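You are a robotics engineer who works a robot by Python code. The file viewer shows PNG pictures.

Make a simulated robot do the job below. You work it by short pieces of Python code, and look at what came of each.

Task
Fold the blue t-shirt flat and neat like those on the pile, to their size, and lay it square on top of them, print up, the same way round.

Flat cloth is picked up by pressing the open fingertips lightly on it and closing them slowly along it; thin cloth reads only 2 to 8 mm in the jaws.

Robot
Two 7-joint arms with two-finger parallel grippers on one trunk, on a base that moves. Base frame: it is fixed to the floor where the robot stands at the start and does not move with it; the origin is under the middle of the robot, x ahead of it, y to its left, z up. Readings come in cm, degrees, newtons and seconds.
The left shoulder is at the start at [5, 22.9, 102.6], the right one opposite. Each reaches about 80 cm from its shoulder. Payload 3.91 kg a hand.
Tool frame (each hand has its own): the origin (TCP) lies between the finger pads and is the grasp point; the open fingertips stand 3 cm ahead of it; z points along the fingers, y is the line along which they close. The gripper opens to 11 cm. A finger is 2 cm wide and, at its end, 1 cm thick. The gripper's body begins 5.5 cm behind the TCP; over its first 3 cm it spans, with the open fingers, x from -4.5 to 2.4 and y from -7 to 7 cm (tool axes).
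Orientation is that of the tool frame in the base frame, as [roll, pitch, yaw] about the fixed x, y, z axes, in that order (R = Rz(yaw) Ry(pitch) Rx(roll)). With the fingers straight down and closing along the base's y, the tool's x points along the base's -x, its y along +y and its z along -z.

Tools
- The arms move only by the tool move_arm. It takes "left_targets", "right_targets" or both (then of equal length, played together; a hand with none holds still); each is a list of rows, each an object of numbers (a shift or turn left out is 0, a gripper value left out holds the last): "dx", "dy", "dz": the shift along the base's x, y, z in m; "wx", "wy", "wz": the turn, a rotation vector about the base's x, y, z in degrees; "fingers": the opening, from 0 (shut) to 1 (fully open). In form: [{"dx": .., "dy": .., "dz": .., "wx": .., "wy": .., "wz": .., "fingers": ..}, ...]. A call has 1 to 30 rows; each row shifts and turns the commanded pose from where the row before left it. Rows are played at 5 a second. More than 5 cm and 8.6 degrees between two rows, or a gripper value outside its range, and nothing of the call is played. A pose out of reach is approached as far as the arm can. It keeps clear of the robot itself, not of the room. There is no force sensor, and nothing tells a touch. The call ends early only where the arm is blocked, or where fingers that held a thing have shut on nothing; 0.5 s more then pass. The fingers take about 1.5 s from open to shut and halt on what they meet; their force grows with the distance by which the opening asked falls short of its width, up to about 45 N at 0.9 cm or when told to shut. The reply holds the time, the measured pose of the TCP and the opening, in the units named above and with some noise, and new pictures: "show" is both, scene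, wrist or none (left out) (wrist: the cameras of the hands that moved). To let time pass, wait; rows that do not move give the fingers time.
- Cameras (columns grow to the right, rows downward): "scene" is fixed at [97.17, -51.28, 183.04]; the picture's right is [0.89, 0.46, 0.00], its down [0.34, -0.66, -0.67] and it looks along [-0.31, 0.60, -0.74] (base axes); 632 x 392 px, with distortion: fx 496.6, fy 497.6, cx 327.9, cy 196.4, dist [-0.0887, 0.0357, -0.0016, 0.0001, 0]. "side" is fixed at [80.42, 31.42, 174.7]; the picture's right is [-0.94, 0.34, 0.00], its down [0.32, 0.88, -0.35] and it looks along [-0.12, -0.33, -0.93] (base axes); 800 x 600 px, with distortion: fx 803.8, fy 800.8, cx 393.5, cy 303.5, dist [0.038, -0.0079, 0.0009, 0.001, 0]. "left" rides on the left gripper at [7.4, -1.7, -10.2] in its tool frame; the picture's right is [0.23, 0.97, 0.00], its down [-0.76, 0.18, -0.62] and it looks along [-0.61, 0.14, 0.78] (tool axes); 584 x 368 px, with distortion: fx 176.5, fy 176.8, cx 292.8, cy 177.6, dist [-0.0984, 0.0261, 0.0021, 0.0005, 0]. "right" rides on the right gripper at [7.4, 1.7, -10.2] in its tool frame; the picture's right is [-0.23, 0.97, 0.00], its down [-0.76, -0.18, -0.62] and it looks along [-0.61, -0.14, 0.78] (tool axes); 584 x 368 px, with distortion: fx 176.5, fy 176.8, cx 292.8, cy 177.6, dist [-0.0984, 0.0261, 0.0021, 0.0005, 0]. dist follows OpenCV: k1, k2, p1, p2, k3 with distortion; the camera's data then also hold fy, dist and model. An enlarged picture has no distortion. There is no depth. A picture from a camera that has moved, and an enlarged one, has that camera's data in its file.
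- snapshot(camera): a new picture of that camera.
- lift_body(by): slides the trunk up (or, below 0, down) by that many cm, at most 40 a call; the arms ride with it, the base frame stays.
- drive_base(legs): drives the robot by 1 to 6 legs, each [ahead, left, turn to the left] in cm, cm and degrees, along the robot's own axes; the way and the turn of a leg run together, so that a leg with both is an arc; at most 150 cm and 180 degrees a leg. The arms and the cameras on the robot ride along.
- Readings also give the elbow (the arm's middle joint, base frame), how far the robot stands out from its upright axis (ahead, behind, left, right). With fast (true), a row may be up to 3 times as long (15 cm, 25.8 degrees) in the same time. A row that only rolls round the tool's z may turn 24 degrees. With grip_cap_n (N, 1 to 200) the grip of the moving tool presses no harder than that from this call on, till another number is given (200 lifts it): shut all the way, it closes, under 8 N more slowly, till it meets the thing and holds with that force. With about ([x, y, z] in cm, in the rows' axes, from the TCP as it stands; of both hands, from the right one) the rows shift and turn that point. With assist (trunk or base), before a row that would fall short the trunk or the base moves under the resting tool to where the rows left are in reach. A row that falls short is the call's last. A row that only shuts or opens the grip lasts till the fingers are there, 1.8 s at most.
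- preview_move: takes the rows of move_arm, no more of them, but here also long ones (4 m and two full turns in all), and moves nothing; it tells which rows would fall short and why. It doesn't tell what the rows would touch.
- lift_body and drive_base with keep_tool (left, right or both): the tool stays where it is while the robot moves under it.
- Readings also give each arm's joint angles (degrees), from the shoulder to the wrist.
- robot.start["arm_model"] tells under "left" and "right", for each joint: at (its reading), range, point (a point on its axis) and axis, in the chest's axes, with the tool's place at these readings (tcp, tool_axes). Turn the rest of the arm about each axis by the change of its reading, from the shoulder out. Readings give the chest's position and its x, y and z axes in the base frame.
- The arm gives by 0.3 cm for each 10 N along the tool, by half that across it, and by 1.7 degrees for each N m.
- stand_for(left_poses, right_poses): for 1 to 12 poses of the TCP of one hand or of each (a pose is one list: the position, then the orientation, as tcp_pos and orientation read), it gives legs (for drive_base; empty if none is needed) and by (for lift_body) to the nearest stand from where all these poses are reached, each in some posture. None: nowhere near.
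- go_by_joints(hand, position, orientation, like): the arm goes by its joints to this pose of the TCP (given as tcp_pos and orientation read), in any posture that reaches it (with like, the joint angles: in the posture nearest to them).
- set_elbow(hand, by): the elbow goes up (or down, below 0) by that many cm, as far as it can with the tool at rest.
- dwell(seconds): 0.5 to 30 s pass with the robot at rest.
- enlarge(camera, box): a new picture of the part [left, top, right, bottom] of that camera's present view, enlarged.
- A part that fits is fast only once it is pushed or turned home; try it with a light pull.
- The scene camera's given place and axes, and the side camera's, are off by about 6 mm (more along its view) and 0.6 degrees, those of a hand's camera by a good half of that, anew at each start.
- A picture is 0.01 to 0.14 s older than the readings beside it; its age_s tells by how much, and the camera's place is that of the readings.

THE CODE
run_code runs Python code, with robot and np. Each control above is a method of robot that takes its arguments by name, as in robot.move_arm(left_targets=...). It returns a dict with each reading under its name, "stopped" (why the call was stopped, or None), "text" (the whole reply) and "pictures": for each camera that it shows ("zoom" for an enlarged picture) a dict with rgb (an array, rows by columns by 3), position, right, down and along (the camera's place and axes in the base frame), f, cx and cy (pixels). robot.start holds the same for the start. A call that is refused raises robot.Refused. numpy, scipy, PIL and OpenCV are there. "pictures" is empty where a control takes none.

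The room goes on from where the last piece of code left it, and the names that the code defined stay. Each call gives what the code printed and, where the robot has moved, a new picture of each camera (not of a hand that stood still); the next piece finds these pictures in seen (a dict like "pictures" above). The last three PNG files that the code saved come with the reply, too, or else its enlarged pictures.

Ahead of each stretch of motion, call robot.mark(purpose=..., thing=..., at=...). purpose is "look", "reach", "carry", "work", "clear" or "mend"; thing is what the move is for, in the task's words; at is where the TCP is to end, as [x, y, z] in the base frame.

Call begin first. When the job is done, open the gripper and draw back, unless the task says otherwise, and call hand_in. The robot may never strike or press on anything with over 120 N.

Request:
begin()

```text
The code runs in /workdir/runs/start0.
time_s: 0.0
left_tcp_pos: [47.14, 29.69, 112.39]
left_orientation: [-179.8, 0.2, 179.8]
left_grip_width: 11.02
left_joint angles: [146.6, 37.2, -129.8, 72.9, 130.0, -103.0, 24.5]
left_elbow: [20.2, 40.39, 123.21]
right_tcp_pos: [41.14, -7.78, 106.17]
right_orientation: [179.9, -0.1, 179.7]
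right_grip_width: 11.02
right_joint angles: [127.1, 25.4, -96.7, 92.2, -56.1, 98.2, -112.5]
right_elbow: [28.2, -34.4, 119.79]
trunk travel left (down, up): [-24.6, 25.7]
robot x, y, heading: [0.24, 0.26, 0.0]
stands out: [52.0, 30.0, 48.0, 41.0]
chest position: [-0.0, 0.01, 102.56]
chest axes: [[1.0, 0.0, 0.0], [0.0, 1.0, 0.0], [0.0, 0.0, 1.0]]
at 0 s; pictures: scene, right, left, side
```

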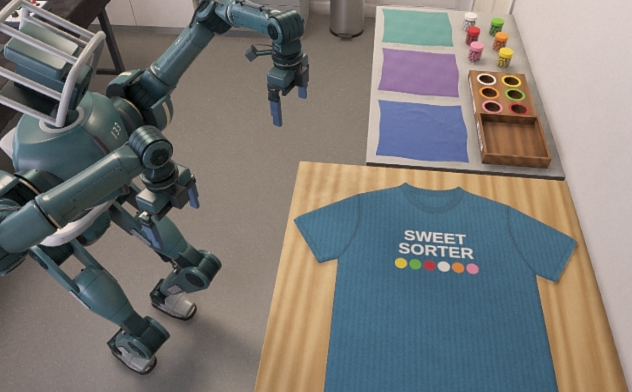

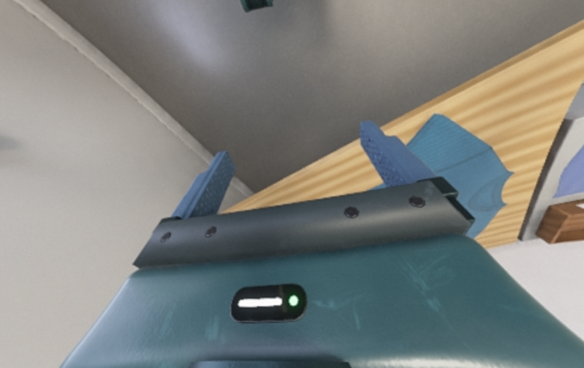

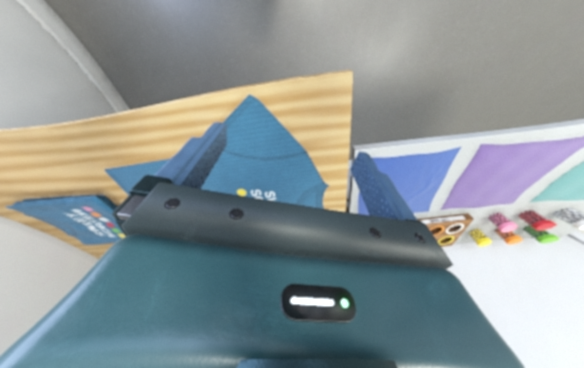

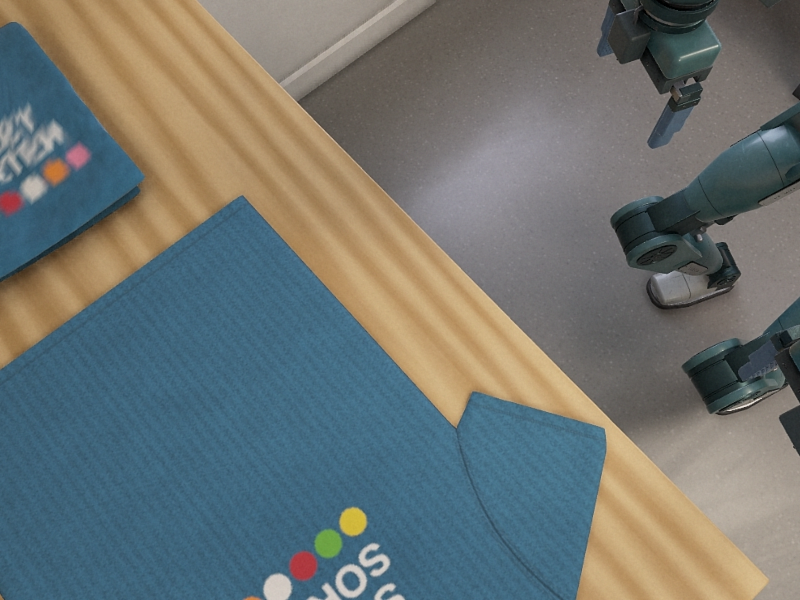

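```python
import pprint
s=robot.start
print(s.keys())
for k,v in s.items():
    if k not in ('pictures',): print(k, v)
for k,p in s['pictures'].items():
    print(k,{a:(b if a!='rgb' else b.shape) for a,b in p.items()})
import os; print(os.listdir('.'))
```

```text
dict_keys(['stopped', 'text', 'time_s', 'left_tcp_pos', 'left_orientation', 'left_grip_width', 'left_joint angles', 'left_elbow', 'right_tcp_pos', 'right_orientation', 'right_grip_width', 'right_joint angles', 'right_elbow', 'trunk travel left (down, up)', 'robot x, y, heading', 'stands out', 'chest position', 'chest axes', 'pictures', 'arm_model'])
stopped None
text time_s: 0.0
left_tcp_pos: [47.14, 29.69, 112.39]
left_orientation: [-179.8, 0.2, 179.8]
left_grip_width: 11.02
left_joint angles: [146.6, 37.2, -129.8, 72.9, 130.0, -103.0, 24.5]
left_elbow: [20.2, 40.39, 123.21]
right_tcp_pos: [41.14, -7.78, 106.17]
right_orientation: [179.9, -0.1, 179.7]
right_grip_width: 11.02
right_joint angles: [127.1, 25.4, -96.7, 92.2, -56.1, 98.2, -112.5]
right_elbow: [28.2, -34.4, 119.79]
trunk travel left (down, up): [-24.6, 25.7]
robot x, y, heading: [0.24, 0.26, 0.0]
stands out: [52.0, 30.0, 48.0, 41.0]
chest position: [-0.0, 0.01, 102.56]
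chest axes: [[1.0, 0.0, 0.0], [0.0, 1.0, 0.0], [0.0, 0.0, 1.0]]
time_s 0.0
left_tcp_pos [47.14, 29.69, 112.39]
left_orientation [-179.8, 0.2, 179.8]
left_grip_width 11.02
left_joint angles [146.6, 37.2, -129.8, 72.9, 130.0, -103.0, 24.5]
left_elbow [20.2, 40.39, 123.21]
right_tcp_pos [41.14, -7.78, 106.17]
right_orientation [179.9, -0.1, 179.7]
right_grip_width 11.02
right_joint angles [127.1, 25.4, -96.7, 92.2, -56.1, 98.2, -112.5]
right_elbow [28.2, -34.4, 119.79]
trunk travel left (down, up) [-24.6, 25.7]
robot x, y, heading [0.24, 0.26, 0.0]
stands out [52.0, 30.0, 48.0, 41.0]
chest position [-0.0, 0.01, 102.56]
chest axes [[1.0, 0.0, 0.0], [0.0, 1.0, 0.0], [0.0, 0.0, 1.0]]
arm_model {'left': {'at': [146.62, 37.23, -129.83, 72.9, 130.02, -103.02, 24.51], 'range': [[-66.0, 170.0], [-23.0, 147.0], [-147.0, 147.0], [2.0, 144.0], [-164.0, 164.0], [-115.0, 115.0], [-172.0, 172.0]], 'point': [[5.0, 16.46, 0.0], [5.0, 22.9, 0.0], [9.07, 28.53, 6.18], [20.16, 40.43, 20.68], [29.02, 38.05, 24.14], [47.06, 29.75, 28.82], [47.08, 29.74, 23.32]], 'axis': [[0.0, -1.0, 0.0], [-0.8351, 0.0, 0.5502], [-0.4381, -0.605, -0.6649], [0.428, 0.51, -0.7461], [-0.8844, 0.4065, -0.2295], [-0.4179, -0.9085, 0.0012], [-0.0035, 0.0029, 1.0]], 'slides': [False, False, False, False, False, False, False], 'tcp': [47.13, 29.7, 9.82], 'tool_axes': [[-1.0, 0.0033, -0.0035], [0.0033, 1.0, -0.0029], [0.0035, -0.0029, -1.0]]}, 'right': {'at': [127.07, 25.44, -96.71, 92.16, -56.14, 98.15, -112.53], 'range': [[-66.0, 170.0], [-23.0, 147.0], [-147.0, 147.0], [2.0, 144.0], [-164.0, 164.0], [-115.0, 115.0], [-172.0, 172.0]], 'point': [[5.0, -16.46, 0.0], [5.0, -22.9, 0.0], [11.7, -26.9, 5.06], [28.16, -34.42, 17.2], [33.31, -26.46, 19.68], [41.13, -7.84, 22.6], [41.13, -7.83, 17.1]], 'axis': [[0.0, -1.0, 0.0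], [0.6028, 0.0, -0.7979], [0.7205, -0.4296, 0.5443], [-0.5586, 0.1055, 0.8227], [0.3834, 0.9124, 0.1433], [-0.922, 0.3872, 0.0016], [-0.0009, 0.002, -1.0]], 'slides': [False, False, False, False, False, False, False], 'tcp': [41.11, -7.8, 3.6], 'tool_axes': [[-1.0, 0.0044, 0.0009], [0.0044, 1.0, 0.002], [-0.0009, 0.002, -1.0]]}}
scene {'position': array([ 97.17, -51.28, 183.04]), 'right': array([0.8901, 0.4558, 0.    ]), 'down': array([ 0.337 , -0.6581, -0.6733]), 'along': array([-0.3069,  0.5993, -0.7394]), 'f': 496.6, 'cx': 327.9, 'cy': 196.4, 'fy': 497.6, 'dist': array([-0.0887,  0.0357, -0.0016,  0.0001,  0.    ]), 'model': 'radial', 'age_s': 0.087, 'rgb': (392, 632, 3)}
right {'position': array([ 33.72,  -6.04, 116.3 ]), 'right': array([0.2322, 0.9726, 0.0026]), 'down': array([ 0.7619, -0.1836,  0.6212]), 'along': array([ 0.6047, -0.1422, -0.7837]), 'f': 176.5, 'cx': 292.8, 'cy': 177.6, 'fy': 176.8, 'dist': array([-0.0984,  0.0261,  0.0021,  0.0005,  0.    ]), 'model': 'radial', 'age_s': 0.026, 'rgb': (368, 584, 3)}
left {'position': array([ 39.62,  28.19, 122.59]), 'right': array([-0.2231,  0.9748, -0.0022]), 'down': array([0.7607, 0.1755, 0.6249]), 'along': array([ 0.6095,  0.1378, -0.7807]), 'f': 176.5, 'cx': 292.8, 'cy': 177.6, 'fy': 176.8, 'dist': array([-0.0984,  0.0261,  0.0021,  0.0005,  0.    ]), 'model': 'radial', 'age_s': 0.033, 'rgb': (368, 584, 3)}
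side {'position': array([ 80.42,  31.42, 174.7 ]), 'right': array([-0.9394,  0.3428,  0.    ]), 'down': array([ 0.3205,  0.8783, -0.3549]), 'along': array([-0.1217, -0.3334, -0.9349]), 'f': 803.8, 'cx': 393.5, 'cy': 303.5, 'fy': 800.8, 'dist': array([ 0.038 , -0.0079,  0.0009,  0.001 ,  0.    ]), 'model': 'radial', 'age_s': 0.077, 'rgb': (600, 800, 3)}
['now.json', '.link', '.new', '.mark', '.shown', 'printed.txt', 'pics']
at 0 s; pictures: none, as the robot has not moved
```

```python
import cv2
from PIL import Image
def K(p): return np.array([[p['f'],0,p['cx']],[0,p.get('fy',p['f']),p['cy']],[0,0,1.]])
def D(p): return np.array(p.get('dist',np.zeros(5)),float) if p.get('dist',None) is not None else np.zeros(5)
def Rm(p): return np.array([p['right'],p['down'],p['along']])
def ray(p,uv):
    n=cv2.undistortPointsIter(np.array(uv,float).reshape(-1,1,2),K(p),D(p),None,None,(3,100,1e-9)).reshape(-1,2)
    d=np.c_[n,np.ones(len(n))]@Rm(p); return d/np.linalg.norm(d,axis=1)[:,None]
def hit(p,uv,z):
    d=ray(p,uv); o=np.array(p['position']); return o+d*((z-o[2])/d[:,2])[:,None]
def proj(p,X):
    Xc=(np.array(X,float).reshape(-1,3)-p['position'])@Rm(p).T
    return cv2.projectPoints(Xc,np.zeros(3),np.zeros(3),K(p),D(p))[0].reshape(-1,2)
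def tri(obs):
    A=np.zeros((3,3));b=np.zeros(3);L=[]
    for p,uv in obs:
        d=ray(p,[uv])[0];o=np.array(p['position']);M=np.eye(3)-np.outer(d,d);A+=M;b+=M@o;L.append((M,o))
    X=np.linalg.solve(A,b); return X,[np.linalg.norm(M@(X-o)) for M,o in L]
def save(a,n,sc=1):
    im=Image.fromarray(a)
    if sc!=1: im=im.resize((int(im.width*sc),int(im.height*sc)),Image.BICUBIC)
    im.save(n)
P0=robot.start['pictures']
save(P0['scene']['rgb'],'a.png',2.5);save(P0['left']['rgb'],'b.png',2.5);save(P0['right']['rgb'],'c.png',2.5)
```

```text
at 0 s; pictures: a.png, b.png, c.png
```

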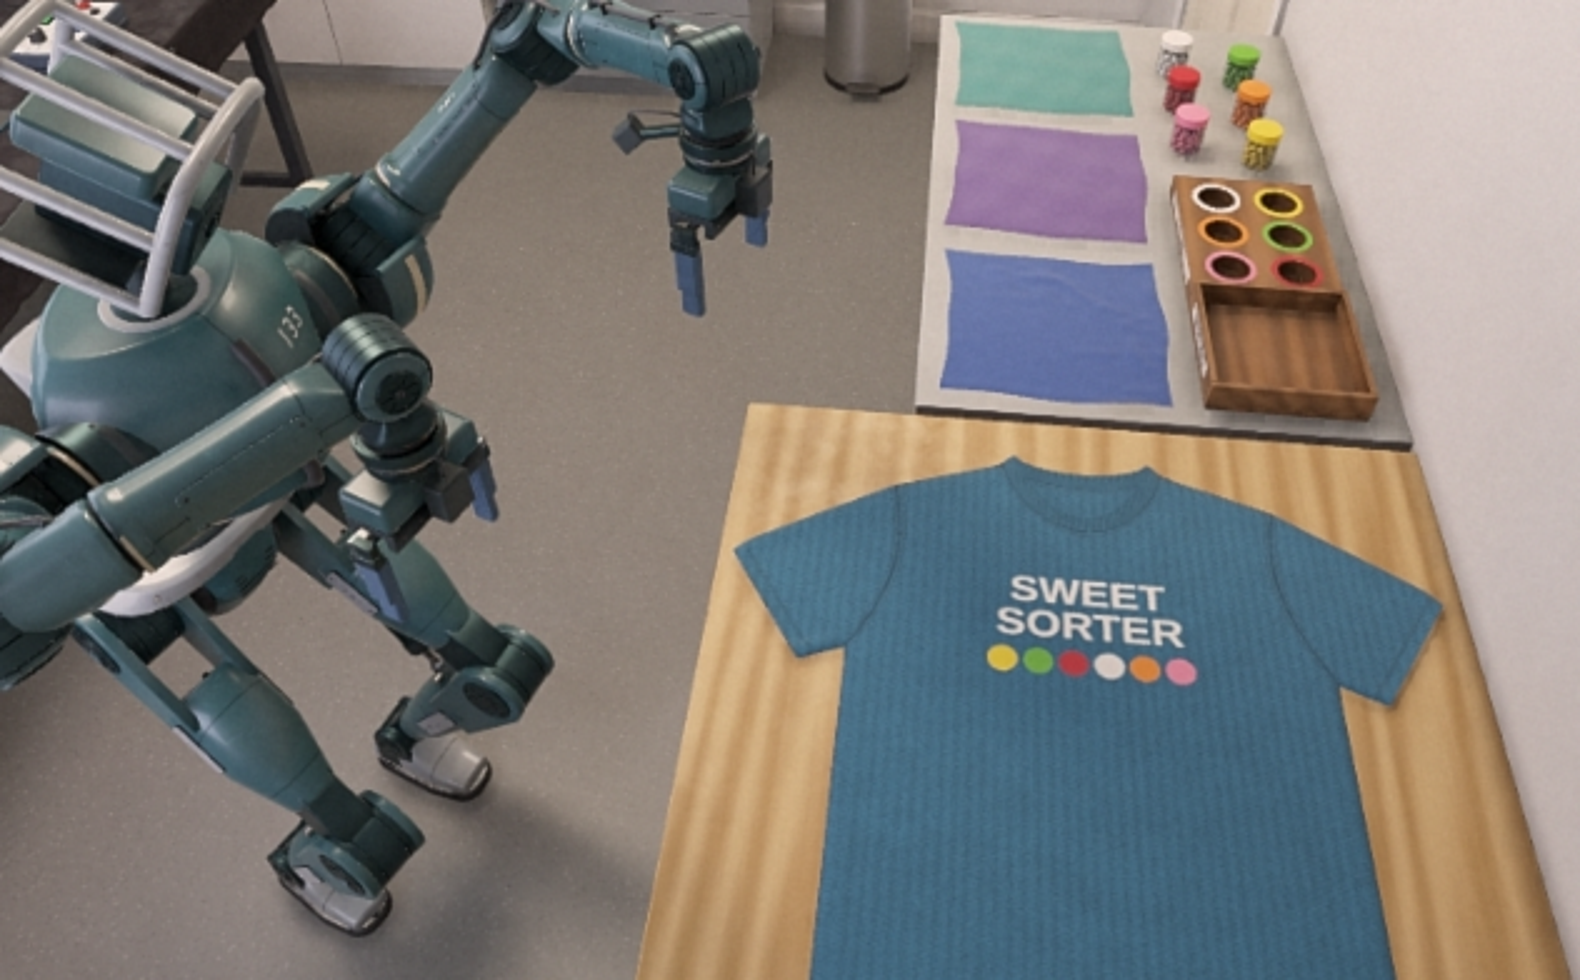

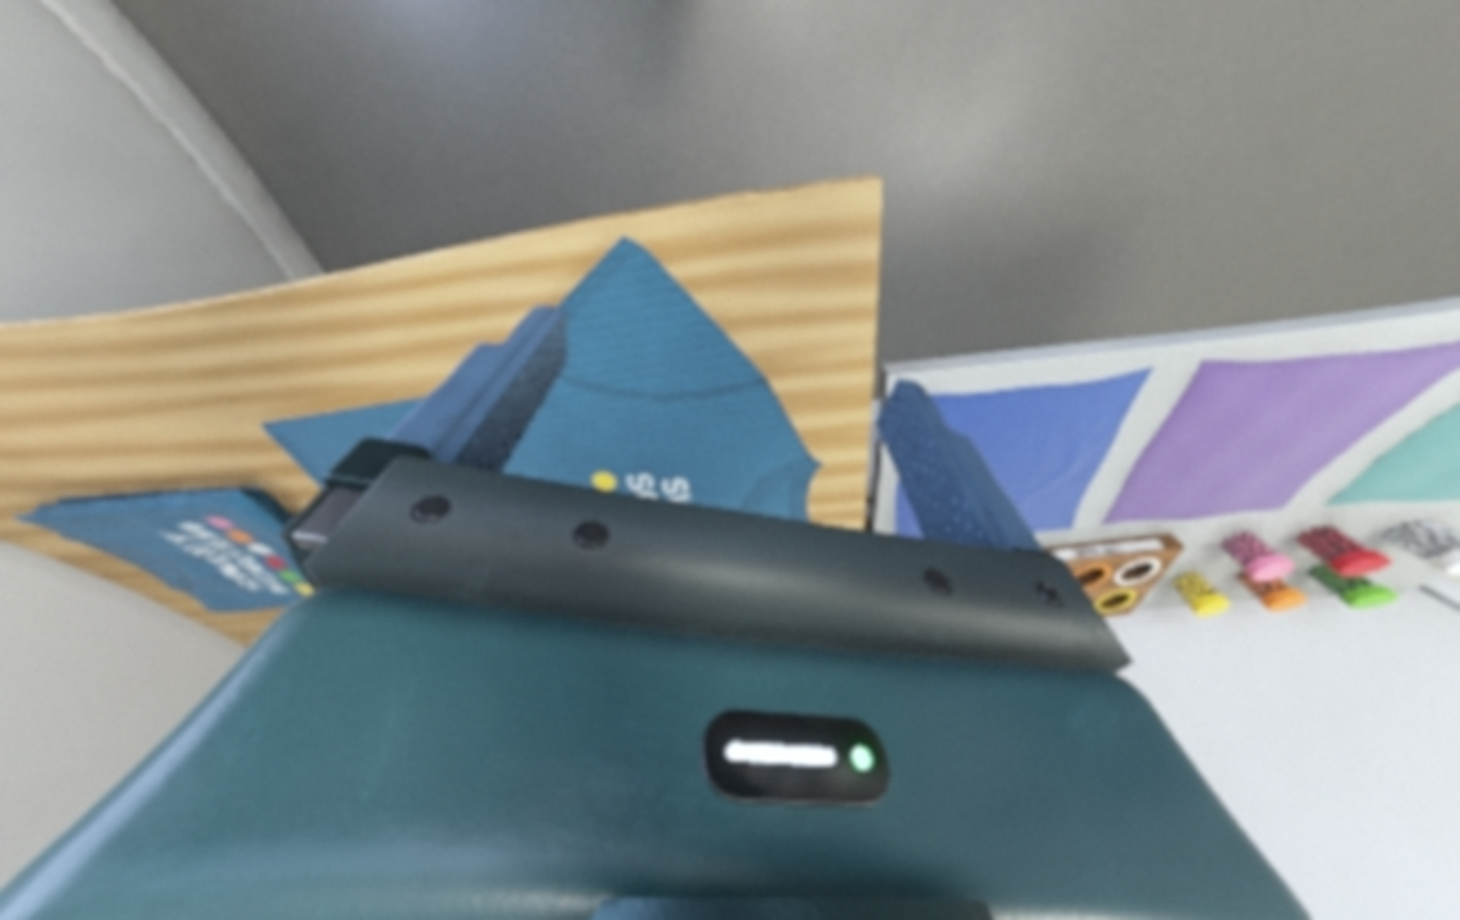

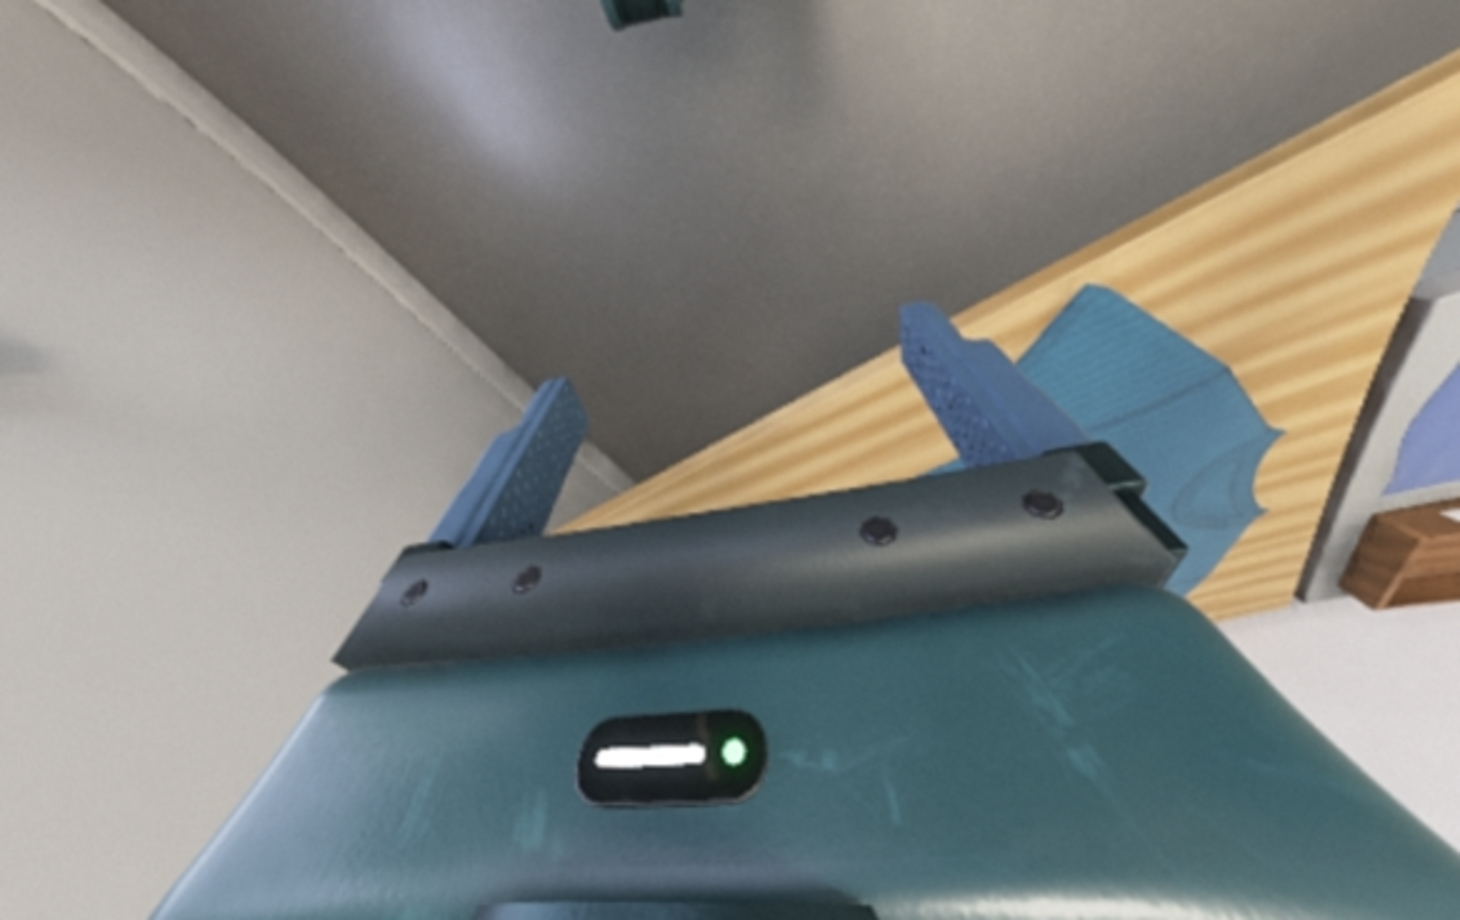

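```python
sc,sd,lf,rt=P0['scene'],P0['side'],P0['left'],P0['right']
q=lambda u,v:((u+.5)/2.5-.5,(v+.5)/2.5-.5)
print('yellow',tri([(sc,q(1002,657)),(sd,(353,521))]),tri([(sc,q(1002,657)),(sd,(353,521)),(lf,q(603,482))]))
print('green',tri([(sc,q(1038,661)),(sd,(328,543))]))
print('red',tri([(sc,q(1073,663)),(sd,(303,566))]))
print('white',tri([(sc,q(1109,666)),(sd,(277,587))]))
print('armpit',tri([(sc,q(845,647)),(sd,(457,429))]))
print('sl low',tri([(sc,q(799,657)),(sd,(473,392))]))
print('sl tip',tri([(sc,q(735,550)),(sd,(605,429))]),tri([(sc,q(735,550)),(sd,(605,429)),(lf,q(626,237)),(rt,q(1090,284))]))
print('corner',tri([(sc,q(750,404)),(sd,(769,579))]),tri([(sc,q(750,404)),(sd,(769,579)),(lf,q(881,177))]))
print('hem',tri([(lf,q(263,425)),(sd,(243,196))]))
print('collar',tri([(sc,q(1014,456)),(lf,q(821,464)),(rt,q(1285,433))]))
```

```text
yellow (array([81.17443954, 20.92653913, 79.62984646]), [np.float64(0.38814177700781655), np.float64(0.3881417770077713)]) (array([81.39535942, 20.55629723, 80.96369996]), [np.float64(0.6792888151668418), np.float64(0.6105203636593572), np.float64(0.445867958618871)])
green (array([84.60224823, 22.21637105, 79.5079784 ]), [np.float64(0.4088345319432434), np.float64(0.40883453194328057)])
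red (array([87.92977358, 23.58288351, 79.5554175 ]), [np.float64(0.4875374758729618), np.float64(0.48753747587297186)])
white (array([91.29997427, 24.71360331, 79.78810932]), [np.float64(0.46621720115248505), np.float64(0.46621720115247767)])
armpit (array([66.18613657, 15.08036005, 79.15874691]), [np.float64(0.18728672368520685), np.float64(0.18728672368519947)])
sl low (array([62.74066157, 11.59326635, 79.58702121]), [np.float64(0.19040607189783168), np.float64(0.19040607189783507)])
sl tip (array([49.70037536, 21.11813029, 79.10317928]), [np.float64(0.042760240348431754), np.float64(0.042760240348423226)]) (array([50.71566089, 20.7245019 , 80.86410312]), [np.float64(0.7935305540300429), np.float64(0.7145805896876919), np.float64(0.34090728234419515), np.float64(0.49827148205234245)])
corner (array([39.53469798, 42.61231689, 78.2104071 ]), [np.float64(0.11487953339203957), np.float64(0.1148795333920547)]) (array([40.62313514, 41.80642224, 79.75458943]), [np.float64(0.6342714123989355), np.float64(0.6859126281611522), np.float64(0.7098877319882149)])
hem (array([ 81.54663062, -22.67567904,  81.65245089]), [np.float64(0.05858015763158213), np.float64(0.058580157631568465)])
collar (array([72.30219948, 46.30919821, 81.50230065]), [np.float64(0.3430188393594434), np.float64(0.47123965560132924), np.float64(0.4354002270373035)])
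at 0 s; pictures: none, as the robot has not moved
```

```python
def ortho(p,z,xr=(20,170),yr=(-90,80),s=6,grid=True,O=(0,0),ang=0):
    # image: up = +x', left = +y'
    W=int((yr[1]-yr[0])*s);H=int((xr[1]-xr[0])*s)
    yy=yr[1]-(np.arange(W)+.5)/s; xx=xr[1]-(np.arange(H)+.5)/s
    Y,X=np.meshgrid(yy,xx)
    c,s_=np.cos(np.radians(ang)),np.sin(np.radians(ang))
    Pw=np.stack([O[0]+c*X-s_*Y,O[1]+s_*X+c*Y,np.full_like(X,z)],-1).reshape(-1,3)
    Xc=(Pw-p['position'])@Rm(p).T
    x=Xc[:,0]/Xc[:,2];y=Xc[:,1]/Xc[:,2];r2=x*x+y*y;k1,k2,p1,p2,k3=D(p)
    f=1+k1*r2+k2*r2**2+k3*r2**3
    xd=x*f+2*p1*x*y+p2*(r2+2*x*x);yd=y*f+p1*(r2+2*y*y)+2*p2*x*y
    k=K(p);u=xd*k[0,0]+k[0,2];v=yd*k[1,1]+k[1,2]
    u[Xc[:,2]<=0]=-10
    im=cv2.remap(p['rgb'],u.reshape(H,W).astype('f4'),v.reshape(H,W).astype('f4'),cv2.INTER_CUBIC)
    if grid:
        g=im.copy()
        for a in range(int(np.ceil(xr[0]/10))*10,int(xr[1])+1,10):
            r=int((xr[1]-a)*s);cv2.line(g,(0,r),(W,r),(255,255,255),1);cv2.putText(im,str(a),(2,r-2),0,.45,(255,0,0),1);cv2.putText(g,str(a),(2,r-2),0,.45,(255,0,0),1)
        for a in range(int(np.ceil(yr[0]/10))*10,int(yr[1])+1,10):
            r=int((yr[1]-a)*s);cv2.line(g,(r,0),(r,H),(255,255,255),1);cv2.putText(im,str(a),(r+2,12),0,.45,(255,0,0),1);cv2.putText(g,str(a),(r+2,12),0,.45,(255,0,0),1)
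        im=cv2.addWeighted(im,.7,g,.3,0)
    return im
save(ortho(sc,80),'a.png');save(ortho(sd,80),'b.png');save(ortho(lf,81),'c.png')
```

```text
at 0 s; pictures: a.png, b.png, c.png
```

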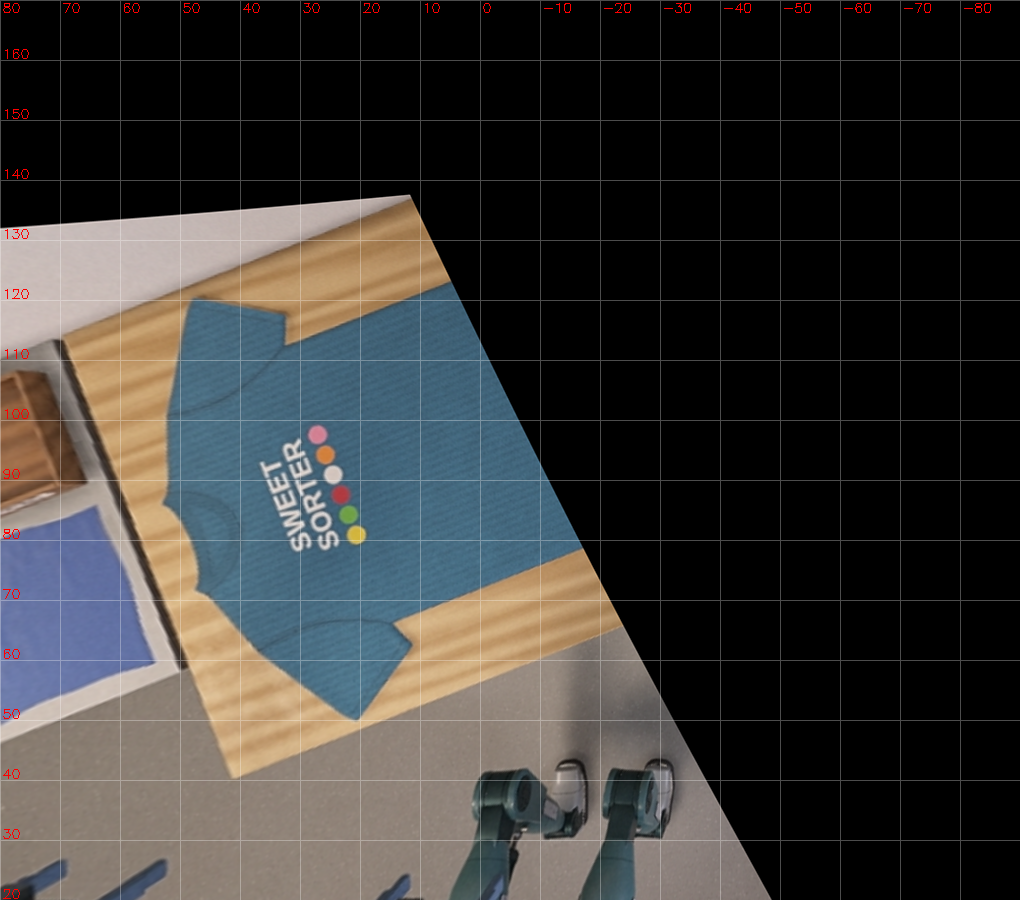

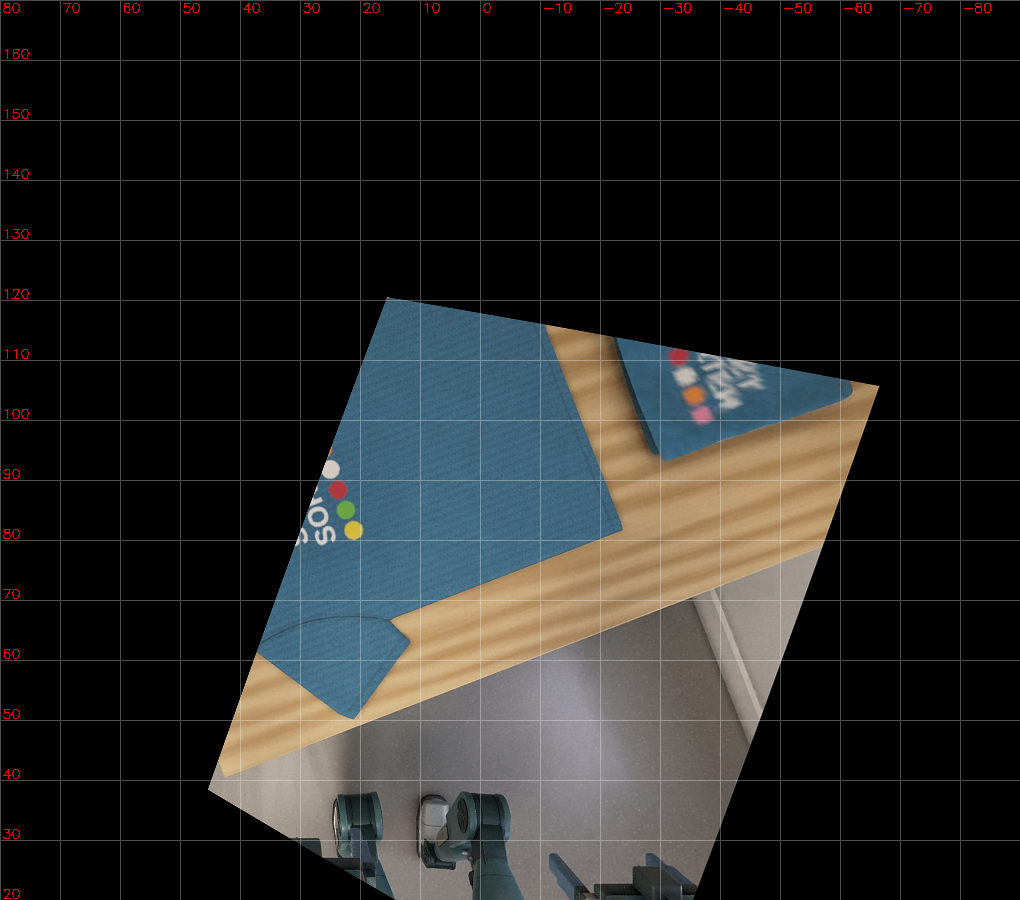

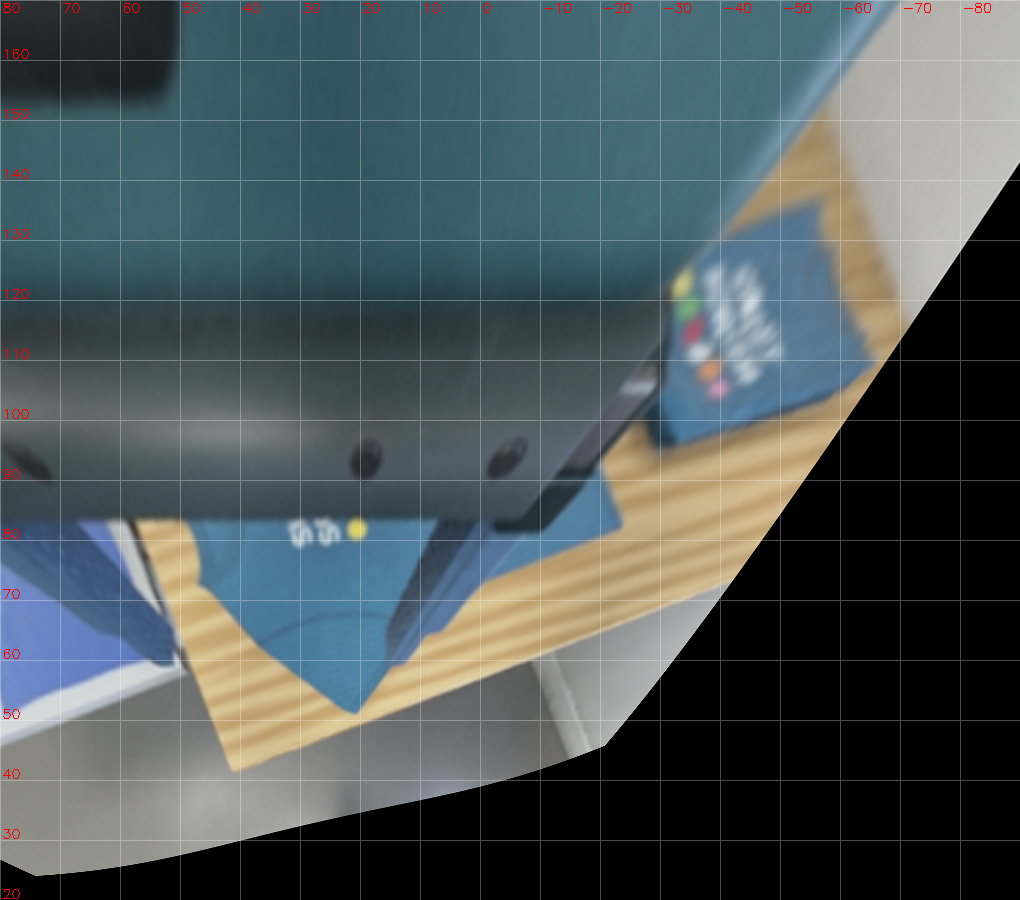

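```python
z1=robot.enlarge(camera='side',box=[0,0,300,300])['pictures']['zoom']
z2=robot.enlarge(camera='left',box=[0,160,150,280])['pictures']['zoom']
z3=robot.enlarge(camera='scene',box=[280,150,632,392])['pictures']['zoom']
for z in (z1,z2,z3): print({a:(b if a!='rgb' else b.shape) for a,b in z.items()})
```

```text
{'position': array([ 80.42,  31.42, 174.7 ]), 'right': array([-0.9394,  0.3428,  0.    ]), 'down': array([ 0.3205,  0.8783, -0.3549]), 'along': array([-0.1217, -0.3334, -0.9349]), 'f': 1613.4, 'cx': 812.0, 'cy': 608.6, 'age_s': 0.077, 'rgb': (602, 800, 3)}
{'position': array([ 39.62,  28.19, 122.59]), 'right': array([-0.2231,  0.9748, -0.0022]), 'down': array([0.7607, 0.1755, 0.6249]), 'along': array([ 0.6095,  0.1378, -0.7807]), 'f': 500.0, 'cx': 947.3, 'cy': 56.9, 'age_s': 0.033, 'rgb': (372, 584, 3)}
{'position': array([ 97.17, -51.28, 183.04]), 'right': array([0.8901, 0.4558, 0.    ]), 'down': array([ 0.337 , -0.6581, -0.6733]), 'along': array([-0.3069,  0.5993, -0.7394]), 'f': 769.5, 'cx': 108.1, 'cy': 73.3, 'age_s': 0.087, 'rgb': (389, 632, 3)}
at 0 s; pictures: 002_zoom.png, 003_zoom.png, 004_zoom.png
```

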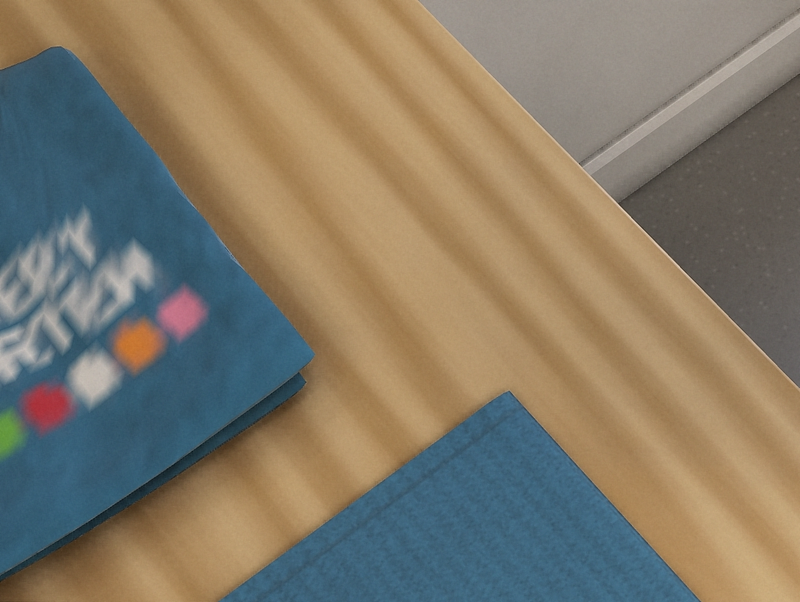

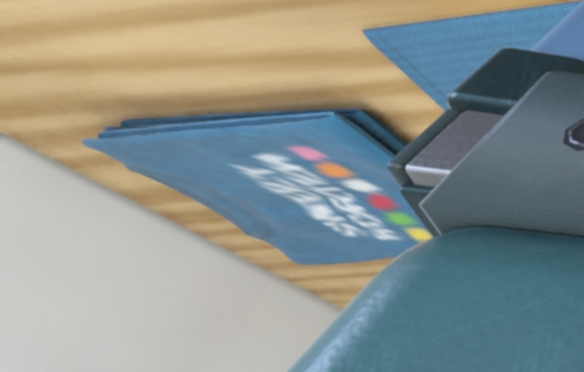

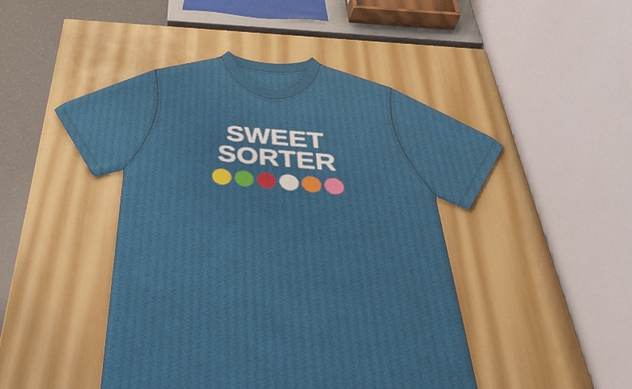

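```python
z4=robot.enlarge(camera='left',box=[200,60,380,215])['pictures']['zoom']
z5=robot.enlarge(camera='right',box=[380,90,560,260])['pictures']['zoom']
z6=robot.enlarge(camera='side',box=[220,360,800,600])['pictures']['zoom']
save(z4['rgb'],'a.png',2);save(z5['rgb'],'b.png',2);save(z6['rgb'],'c.png',2)
```

```text
at 0 s; pictures: a.png, b.png, c.png
```

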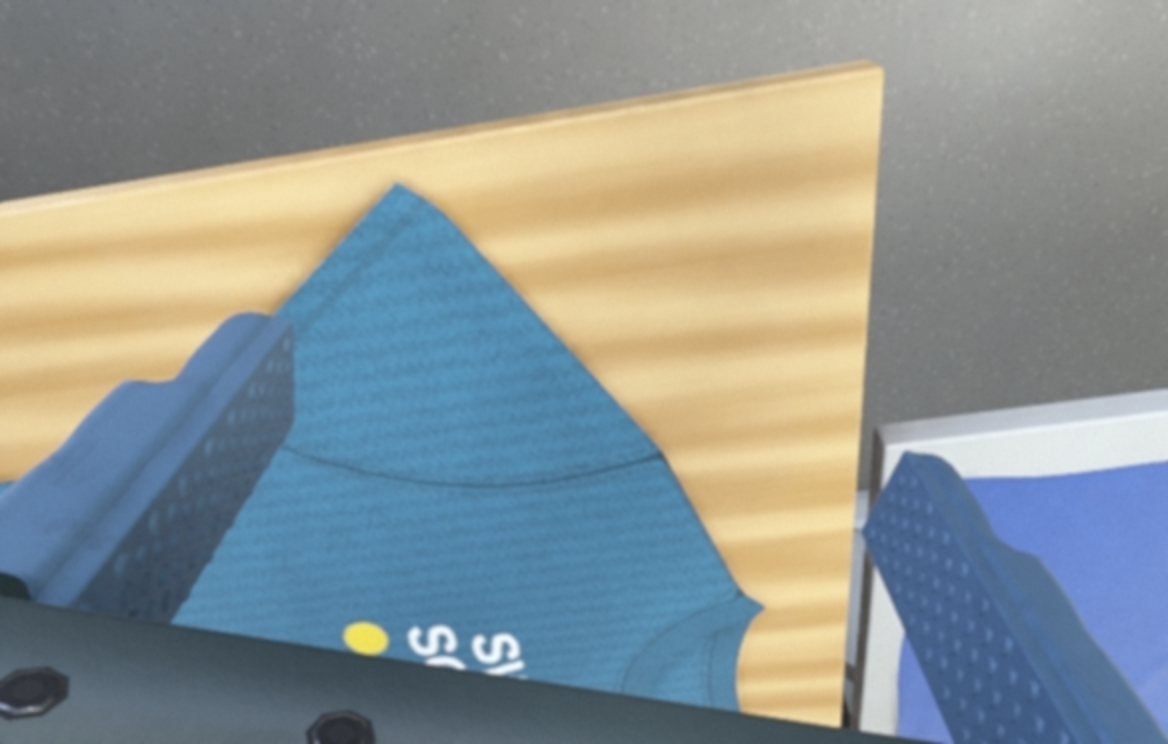

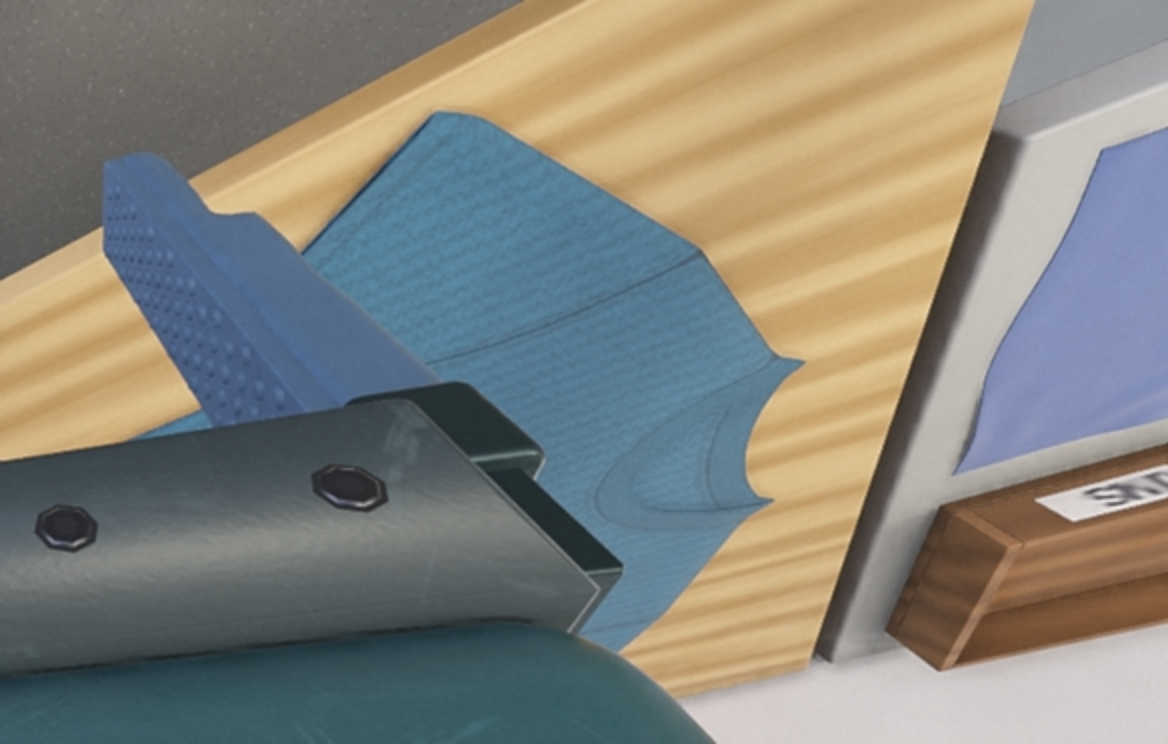

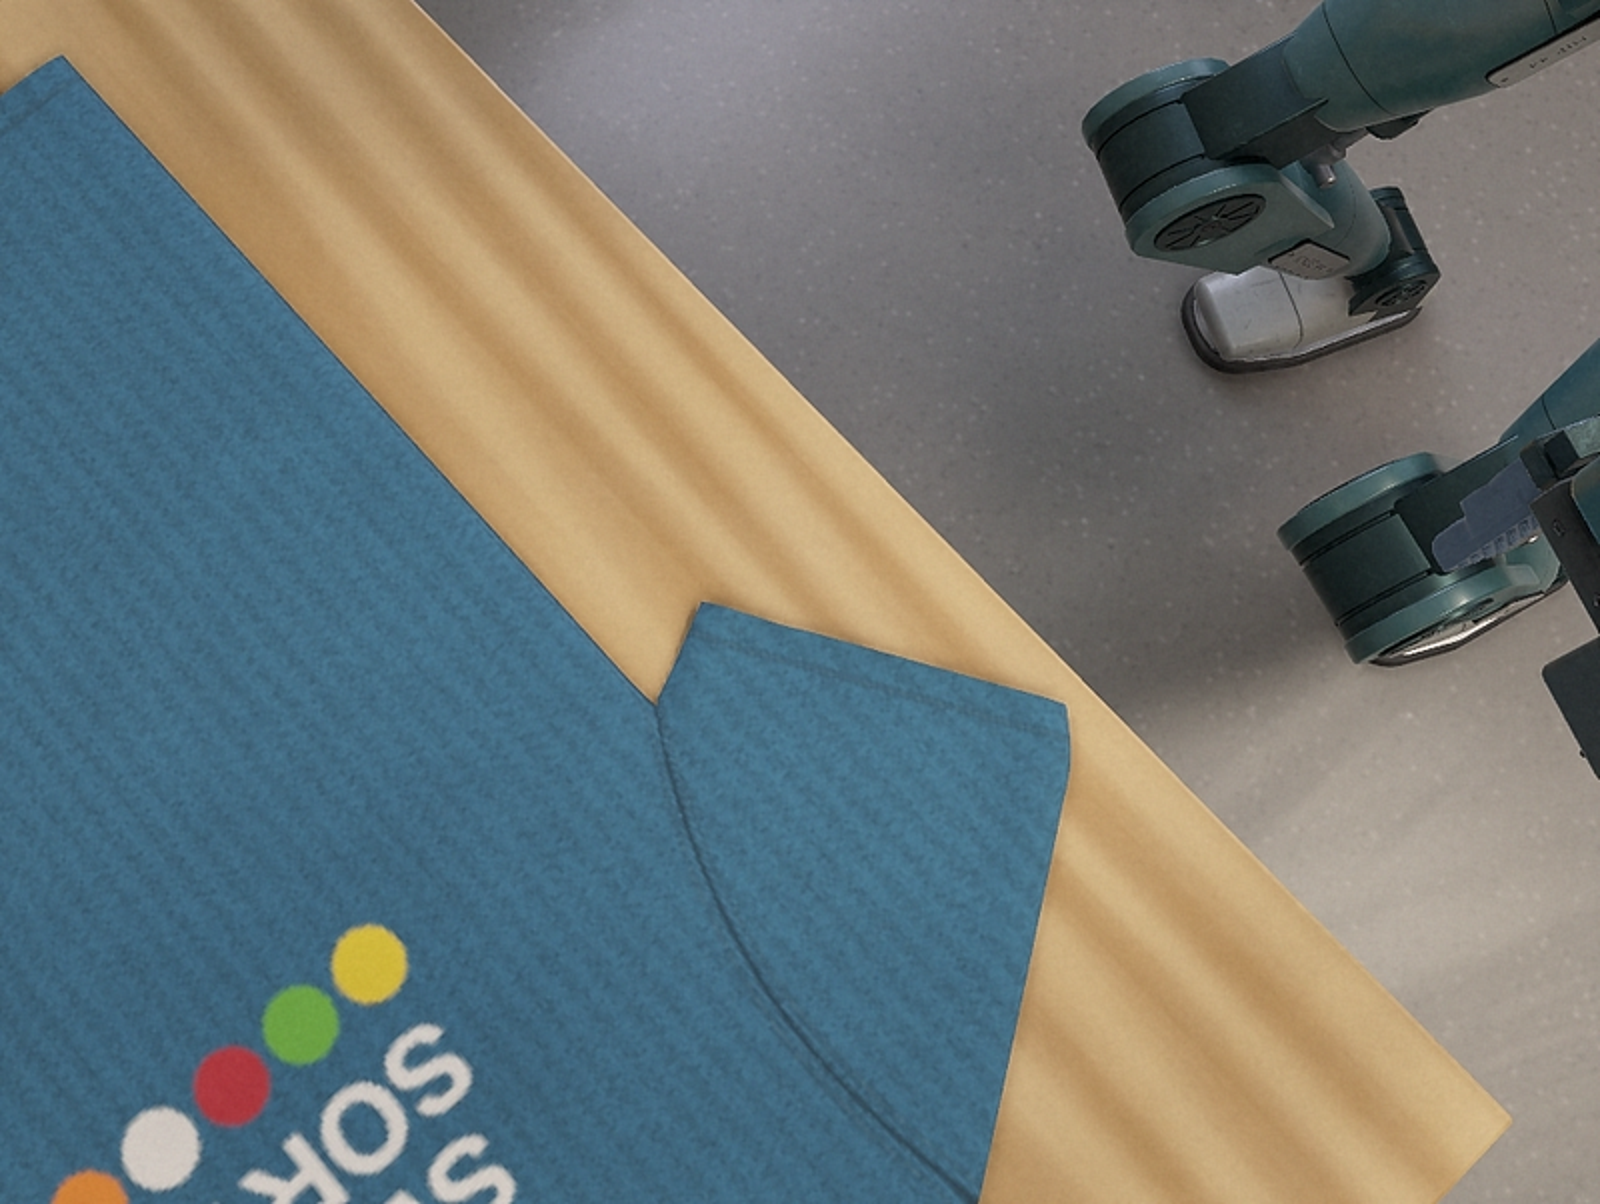

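```python
from scipy.optimize import least_squares
from scipy.spatial.transform import Rotation as Rot
h=lambda u,v:((u+.5)/2-.5,(v+.5)/2-.5)
OB=[ # name, cam, pic, uv, sigma(px)
('yel','side',z6,h(369,963),.7),('grn','side',z6,h(301,1024),.7),('red','side',z6,h(232,1085),.7),('wht','side',z6,h(161,1148),.7),
('pit','side',z6,h(656,704),1),('slo','side',z6,h(702,602),1.5),('tip','side',z6,h(1066,705),2),('cor','side',z6,h(1513,1118),2),('hem','side',z6,h(62,55),1.5),
('yel','left',z4,h(365,637),.7),('tip','left',z4,h(397,182),2),('cor','left',z4,h(884,70),2),('sh','left',z4,h(661,453),1.5),('col','left',z4,h(767,607),1.5),('hem','left',z2,(362,30),2),
('tip','right',z5,h(434,112),2),('sh','right',z5,h(700,250),1.5),('col','right',z5,h(806,361),1.5),('col2','right',z5,h(775,500),1.5),('cor2','right',z5,h(809,668),3),
('yel','scene',z3,(221,176.5),.7),('grn','scene',z3,(244,178.5),.7),('red','scene',z3,(266,180.5),.7),('wht','scene',z3,(289,182.5),.7),
('pit','scene',z3,(123.5,169.5),1),('slo','scene',z3,(95,176),1),('tip','scene',z3,(54,106),1),('cor','scene',z3,(63,18.5),1),('sh','scene',z3,(157,69),1),('col','scene',z3,(228,51),1),('col2','scene',z3,(312,57.5),1),('cor2','scene',z3,(484,49),1.5),
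]
names=sorted(set(o[0] for o in OB));cams=['scene','side','left','right']
def adj(p,c):
    R=Rot.from_rotvec(np.radians(c[3:])).as_matrix();q=dict(p)
    q['position']=np.array(p['position'])+c[:3]
    for k in('right','down','along'):q[k]=R@p[k]
    return q
def res(x):
    C={c:x[6*i:6*i+6] for i,c in enumerate(cams)};z=x[24];Pn=x[25:].reshape(-1,3);r=[]
    for n,c,p,uv,s in OB: r+=list((proj(adj(p,C[c]),Pn[names.index(n)])[0]-uv)/s)
    for c in cams:
        a,b=((.45,.4) if c in('scene','side') else (.3,.3)); r+=list(C[c][:3]/a)+list(C[c][3:]/b)
    for n,X in zip(names,Pn): r.append((X[2]-z-(0 if n.startswith('cor') else .5))/(.05 if n.startswith('cor') else .2))
    return np.array(r)
x0=np.r_[np.zeros(24),80,np.concatenate([hit([o for o in OB if o[0]==n][0][2],[[o for o in OB if o[0]==n][0][3]],80)[0] for n in names])]
S=least_squares(res,x0);x=S.x
cov=np.linalg.inv(S.jac.T@S.jac)
print(S.cost,'z',x[24],np.sqrt(cov[24,24]))
CAL={c:x[6*i:6*i+6] for i,c in enumerate(cams)}
np.set_printoptions(precision=2,suppress=True)
for c in cams:print(c,CAL[c])
PT=dict(zip(names,x[25:].reshape(-1,3)))
for n in names:print(n,PT[n])
d=PT['cor2']-PT['cor'];print(np.degrees(np.arctan2(d[1],d[0])),np.linalg.norm(d))
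e=hit(adj(sd,CAL['side']),[(198,0),(769,579)],x[24]);d=e[1]-e[0];print(e,np.degrees(np.arctan2(d[1],d[0]))-90)
```

```text
9.44364683359829 z 80.33536352494075 0.4235832123287139
scene [ 0.16 -0.18  0.23  0.25 -0.34 -0.2 ]
side [ 0.06 -0.2  -0.46 -0.26 -0.25  0.08]
left [-0.03 -0.05  0.1   0.09 -0.02  0.04]
right [-0.06  0.22 -0.    0.02  0.16  0.13]
col [72.87 47.62 80.8 ]
col2 [87.23 53.05 80.83]
cor [41.34 41.67 80.34]
cor2 [115.31  70.38  80.34]
grn [85.39 21.89 80.83]
hem [ 82.2  -23.75  80.89]
pit [67.25 14.67 80.79]
red [88.7  23.16 80.82]
sh [62.8  37.37 80.71]
slo [63.81 11.29 80.88]
tip [50.99 20.72 80.94]
wht [92.06 24.46 80.82]
yel [82.03 20.57 80.81]
21.210966847006496 79.35216123844964
[[ 79.23 -57.17  80.34]
 [ 41.29  41.62  80.34]] 21.007055373032642
at 0 s; pictures: none, as the robot has not moved
```

```python
ANG=21.1;cA,sA=np.cos(np.radians(ANG)),np.sin(np.radians(ANG))
O=PT['cor'][:2].copy()   # table frame: u away from front edge, v to left, origin at front-left corner
def T2B(p): p=np.array(p,float); return np.r_[O[0]+cA*p[0]-sA*p[1],O[1]+sA*p[0]+cA*p[1],p[2:]]
def B2T(p): p=np.array(p,float); d=p[:2]-O; return np.r_[cA*d[0]+sA*d[1],-sA*d[0]+cA*d[1],p[2:]]
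def A(p,c): return adj(p,CAL[c])
for n in names:print(n,B2T(PT[n]))
ZT=80.3
def top(p,z=80.8,ur=(-10,85),vr=(-135,5),s=9,grid=True): return ortho(p,z,ur,vr,s,grid,O,ANG)
a=top(A(z3,'scene'));b=top(A(sd,'side'))
m=(b.max(2)>90)|False
c=a.copy();bb=top(A(sd,'side'),grid=False).sum(2)>0;c[bb]=b[bb];save(c,'a.png')
# pile
for nm,u1,u2 in [('pink',(182,312),(307,152)),('orange',(138,346),(336,170)),('white',(93,376),(359,186)),('red',(47,407),(381,202)),('corner',(315,355),(333,112)),('corner2',(62,46),(83,141))]:
    X,r=tri([(A(z1,'side'),u1),(A(z2,'left'),u2)]);print(nm,B2T(X),r)
for z in (82,84,85,86,88):
    P=hit(A(z1,'side'),[(182,312),(47,407)],z);print(z,np.linalg.norm(P[0]-P[1])/3)
print(np.linalg.norm(PT['yel']-PT['wht'])/3)
print('robot',B2T([0,0]))
save(top(A(z1,'side'),85,(10,65),(-130,-70),14),'b.png');save(top(A(z2,'left'),85,(10,65),(-130,-70),14),'c.png')
```

```text
col [31.56 -5.79 80.8 ]
col2 [46.92 -5.9  80.83]
cor [ 0.    0.   80.34]
cor2 [79.35  0.15 80.34]
grn [ 33.98 -34.31  80.83]
hem [ 14.57 -75.75  80.89]
pit [ 14.46 -34.52  80.79]
red [ 37.52 -34.32  80.82]
sh [ 18.48 -11.74  80.71]
slo [ 10.03 -36.43  80.88]
tip [  1.46 -23.02  80.94]
wht [ 41.13 -34.31  80.82]
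yel [ 30.37 -34.34  80.81]
pink [ 27.59 -92.38  84.15] [np.float64(0.017152937019095833), np.float64(0.017152937019114703)]
orange [ 31.08 -92.21  84.04] [np.float64(0.02505487022572985), np.float64(0.025054870225728342)]
white [ 34.39 -92.38  83.91] [np.float64(0.06796718982629432), np.float64(0.06796718982630057)]
red [ 37.76 -92.41  83.93] [np.float64(0.09501651653197994), np.float64(0.09501651653197936)]
corner [ 22.8  -84.64  83.45] [np.float64(0.10100922112316216), np.float64(0.10100922112318464)]
corner2 [  22.18 -115.65   84.3 ] [np.float64(0.00705641186773673), np.float64(0.00705641186771535)]
82 3.4854283752054394
84 3.4098576109048992
85 3.372072228754632
86 3.33428684660437
88 3.2587160823038346
3.587471531088616
robot [-53.57 -23.99]
at 0 s; pictures: a.png, b.png, c.png
```

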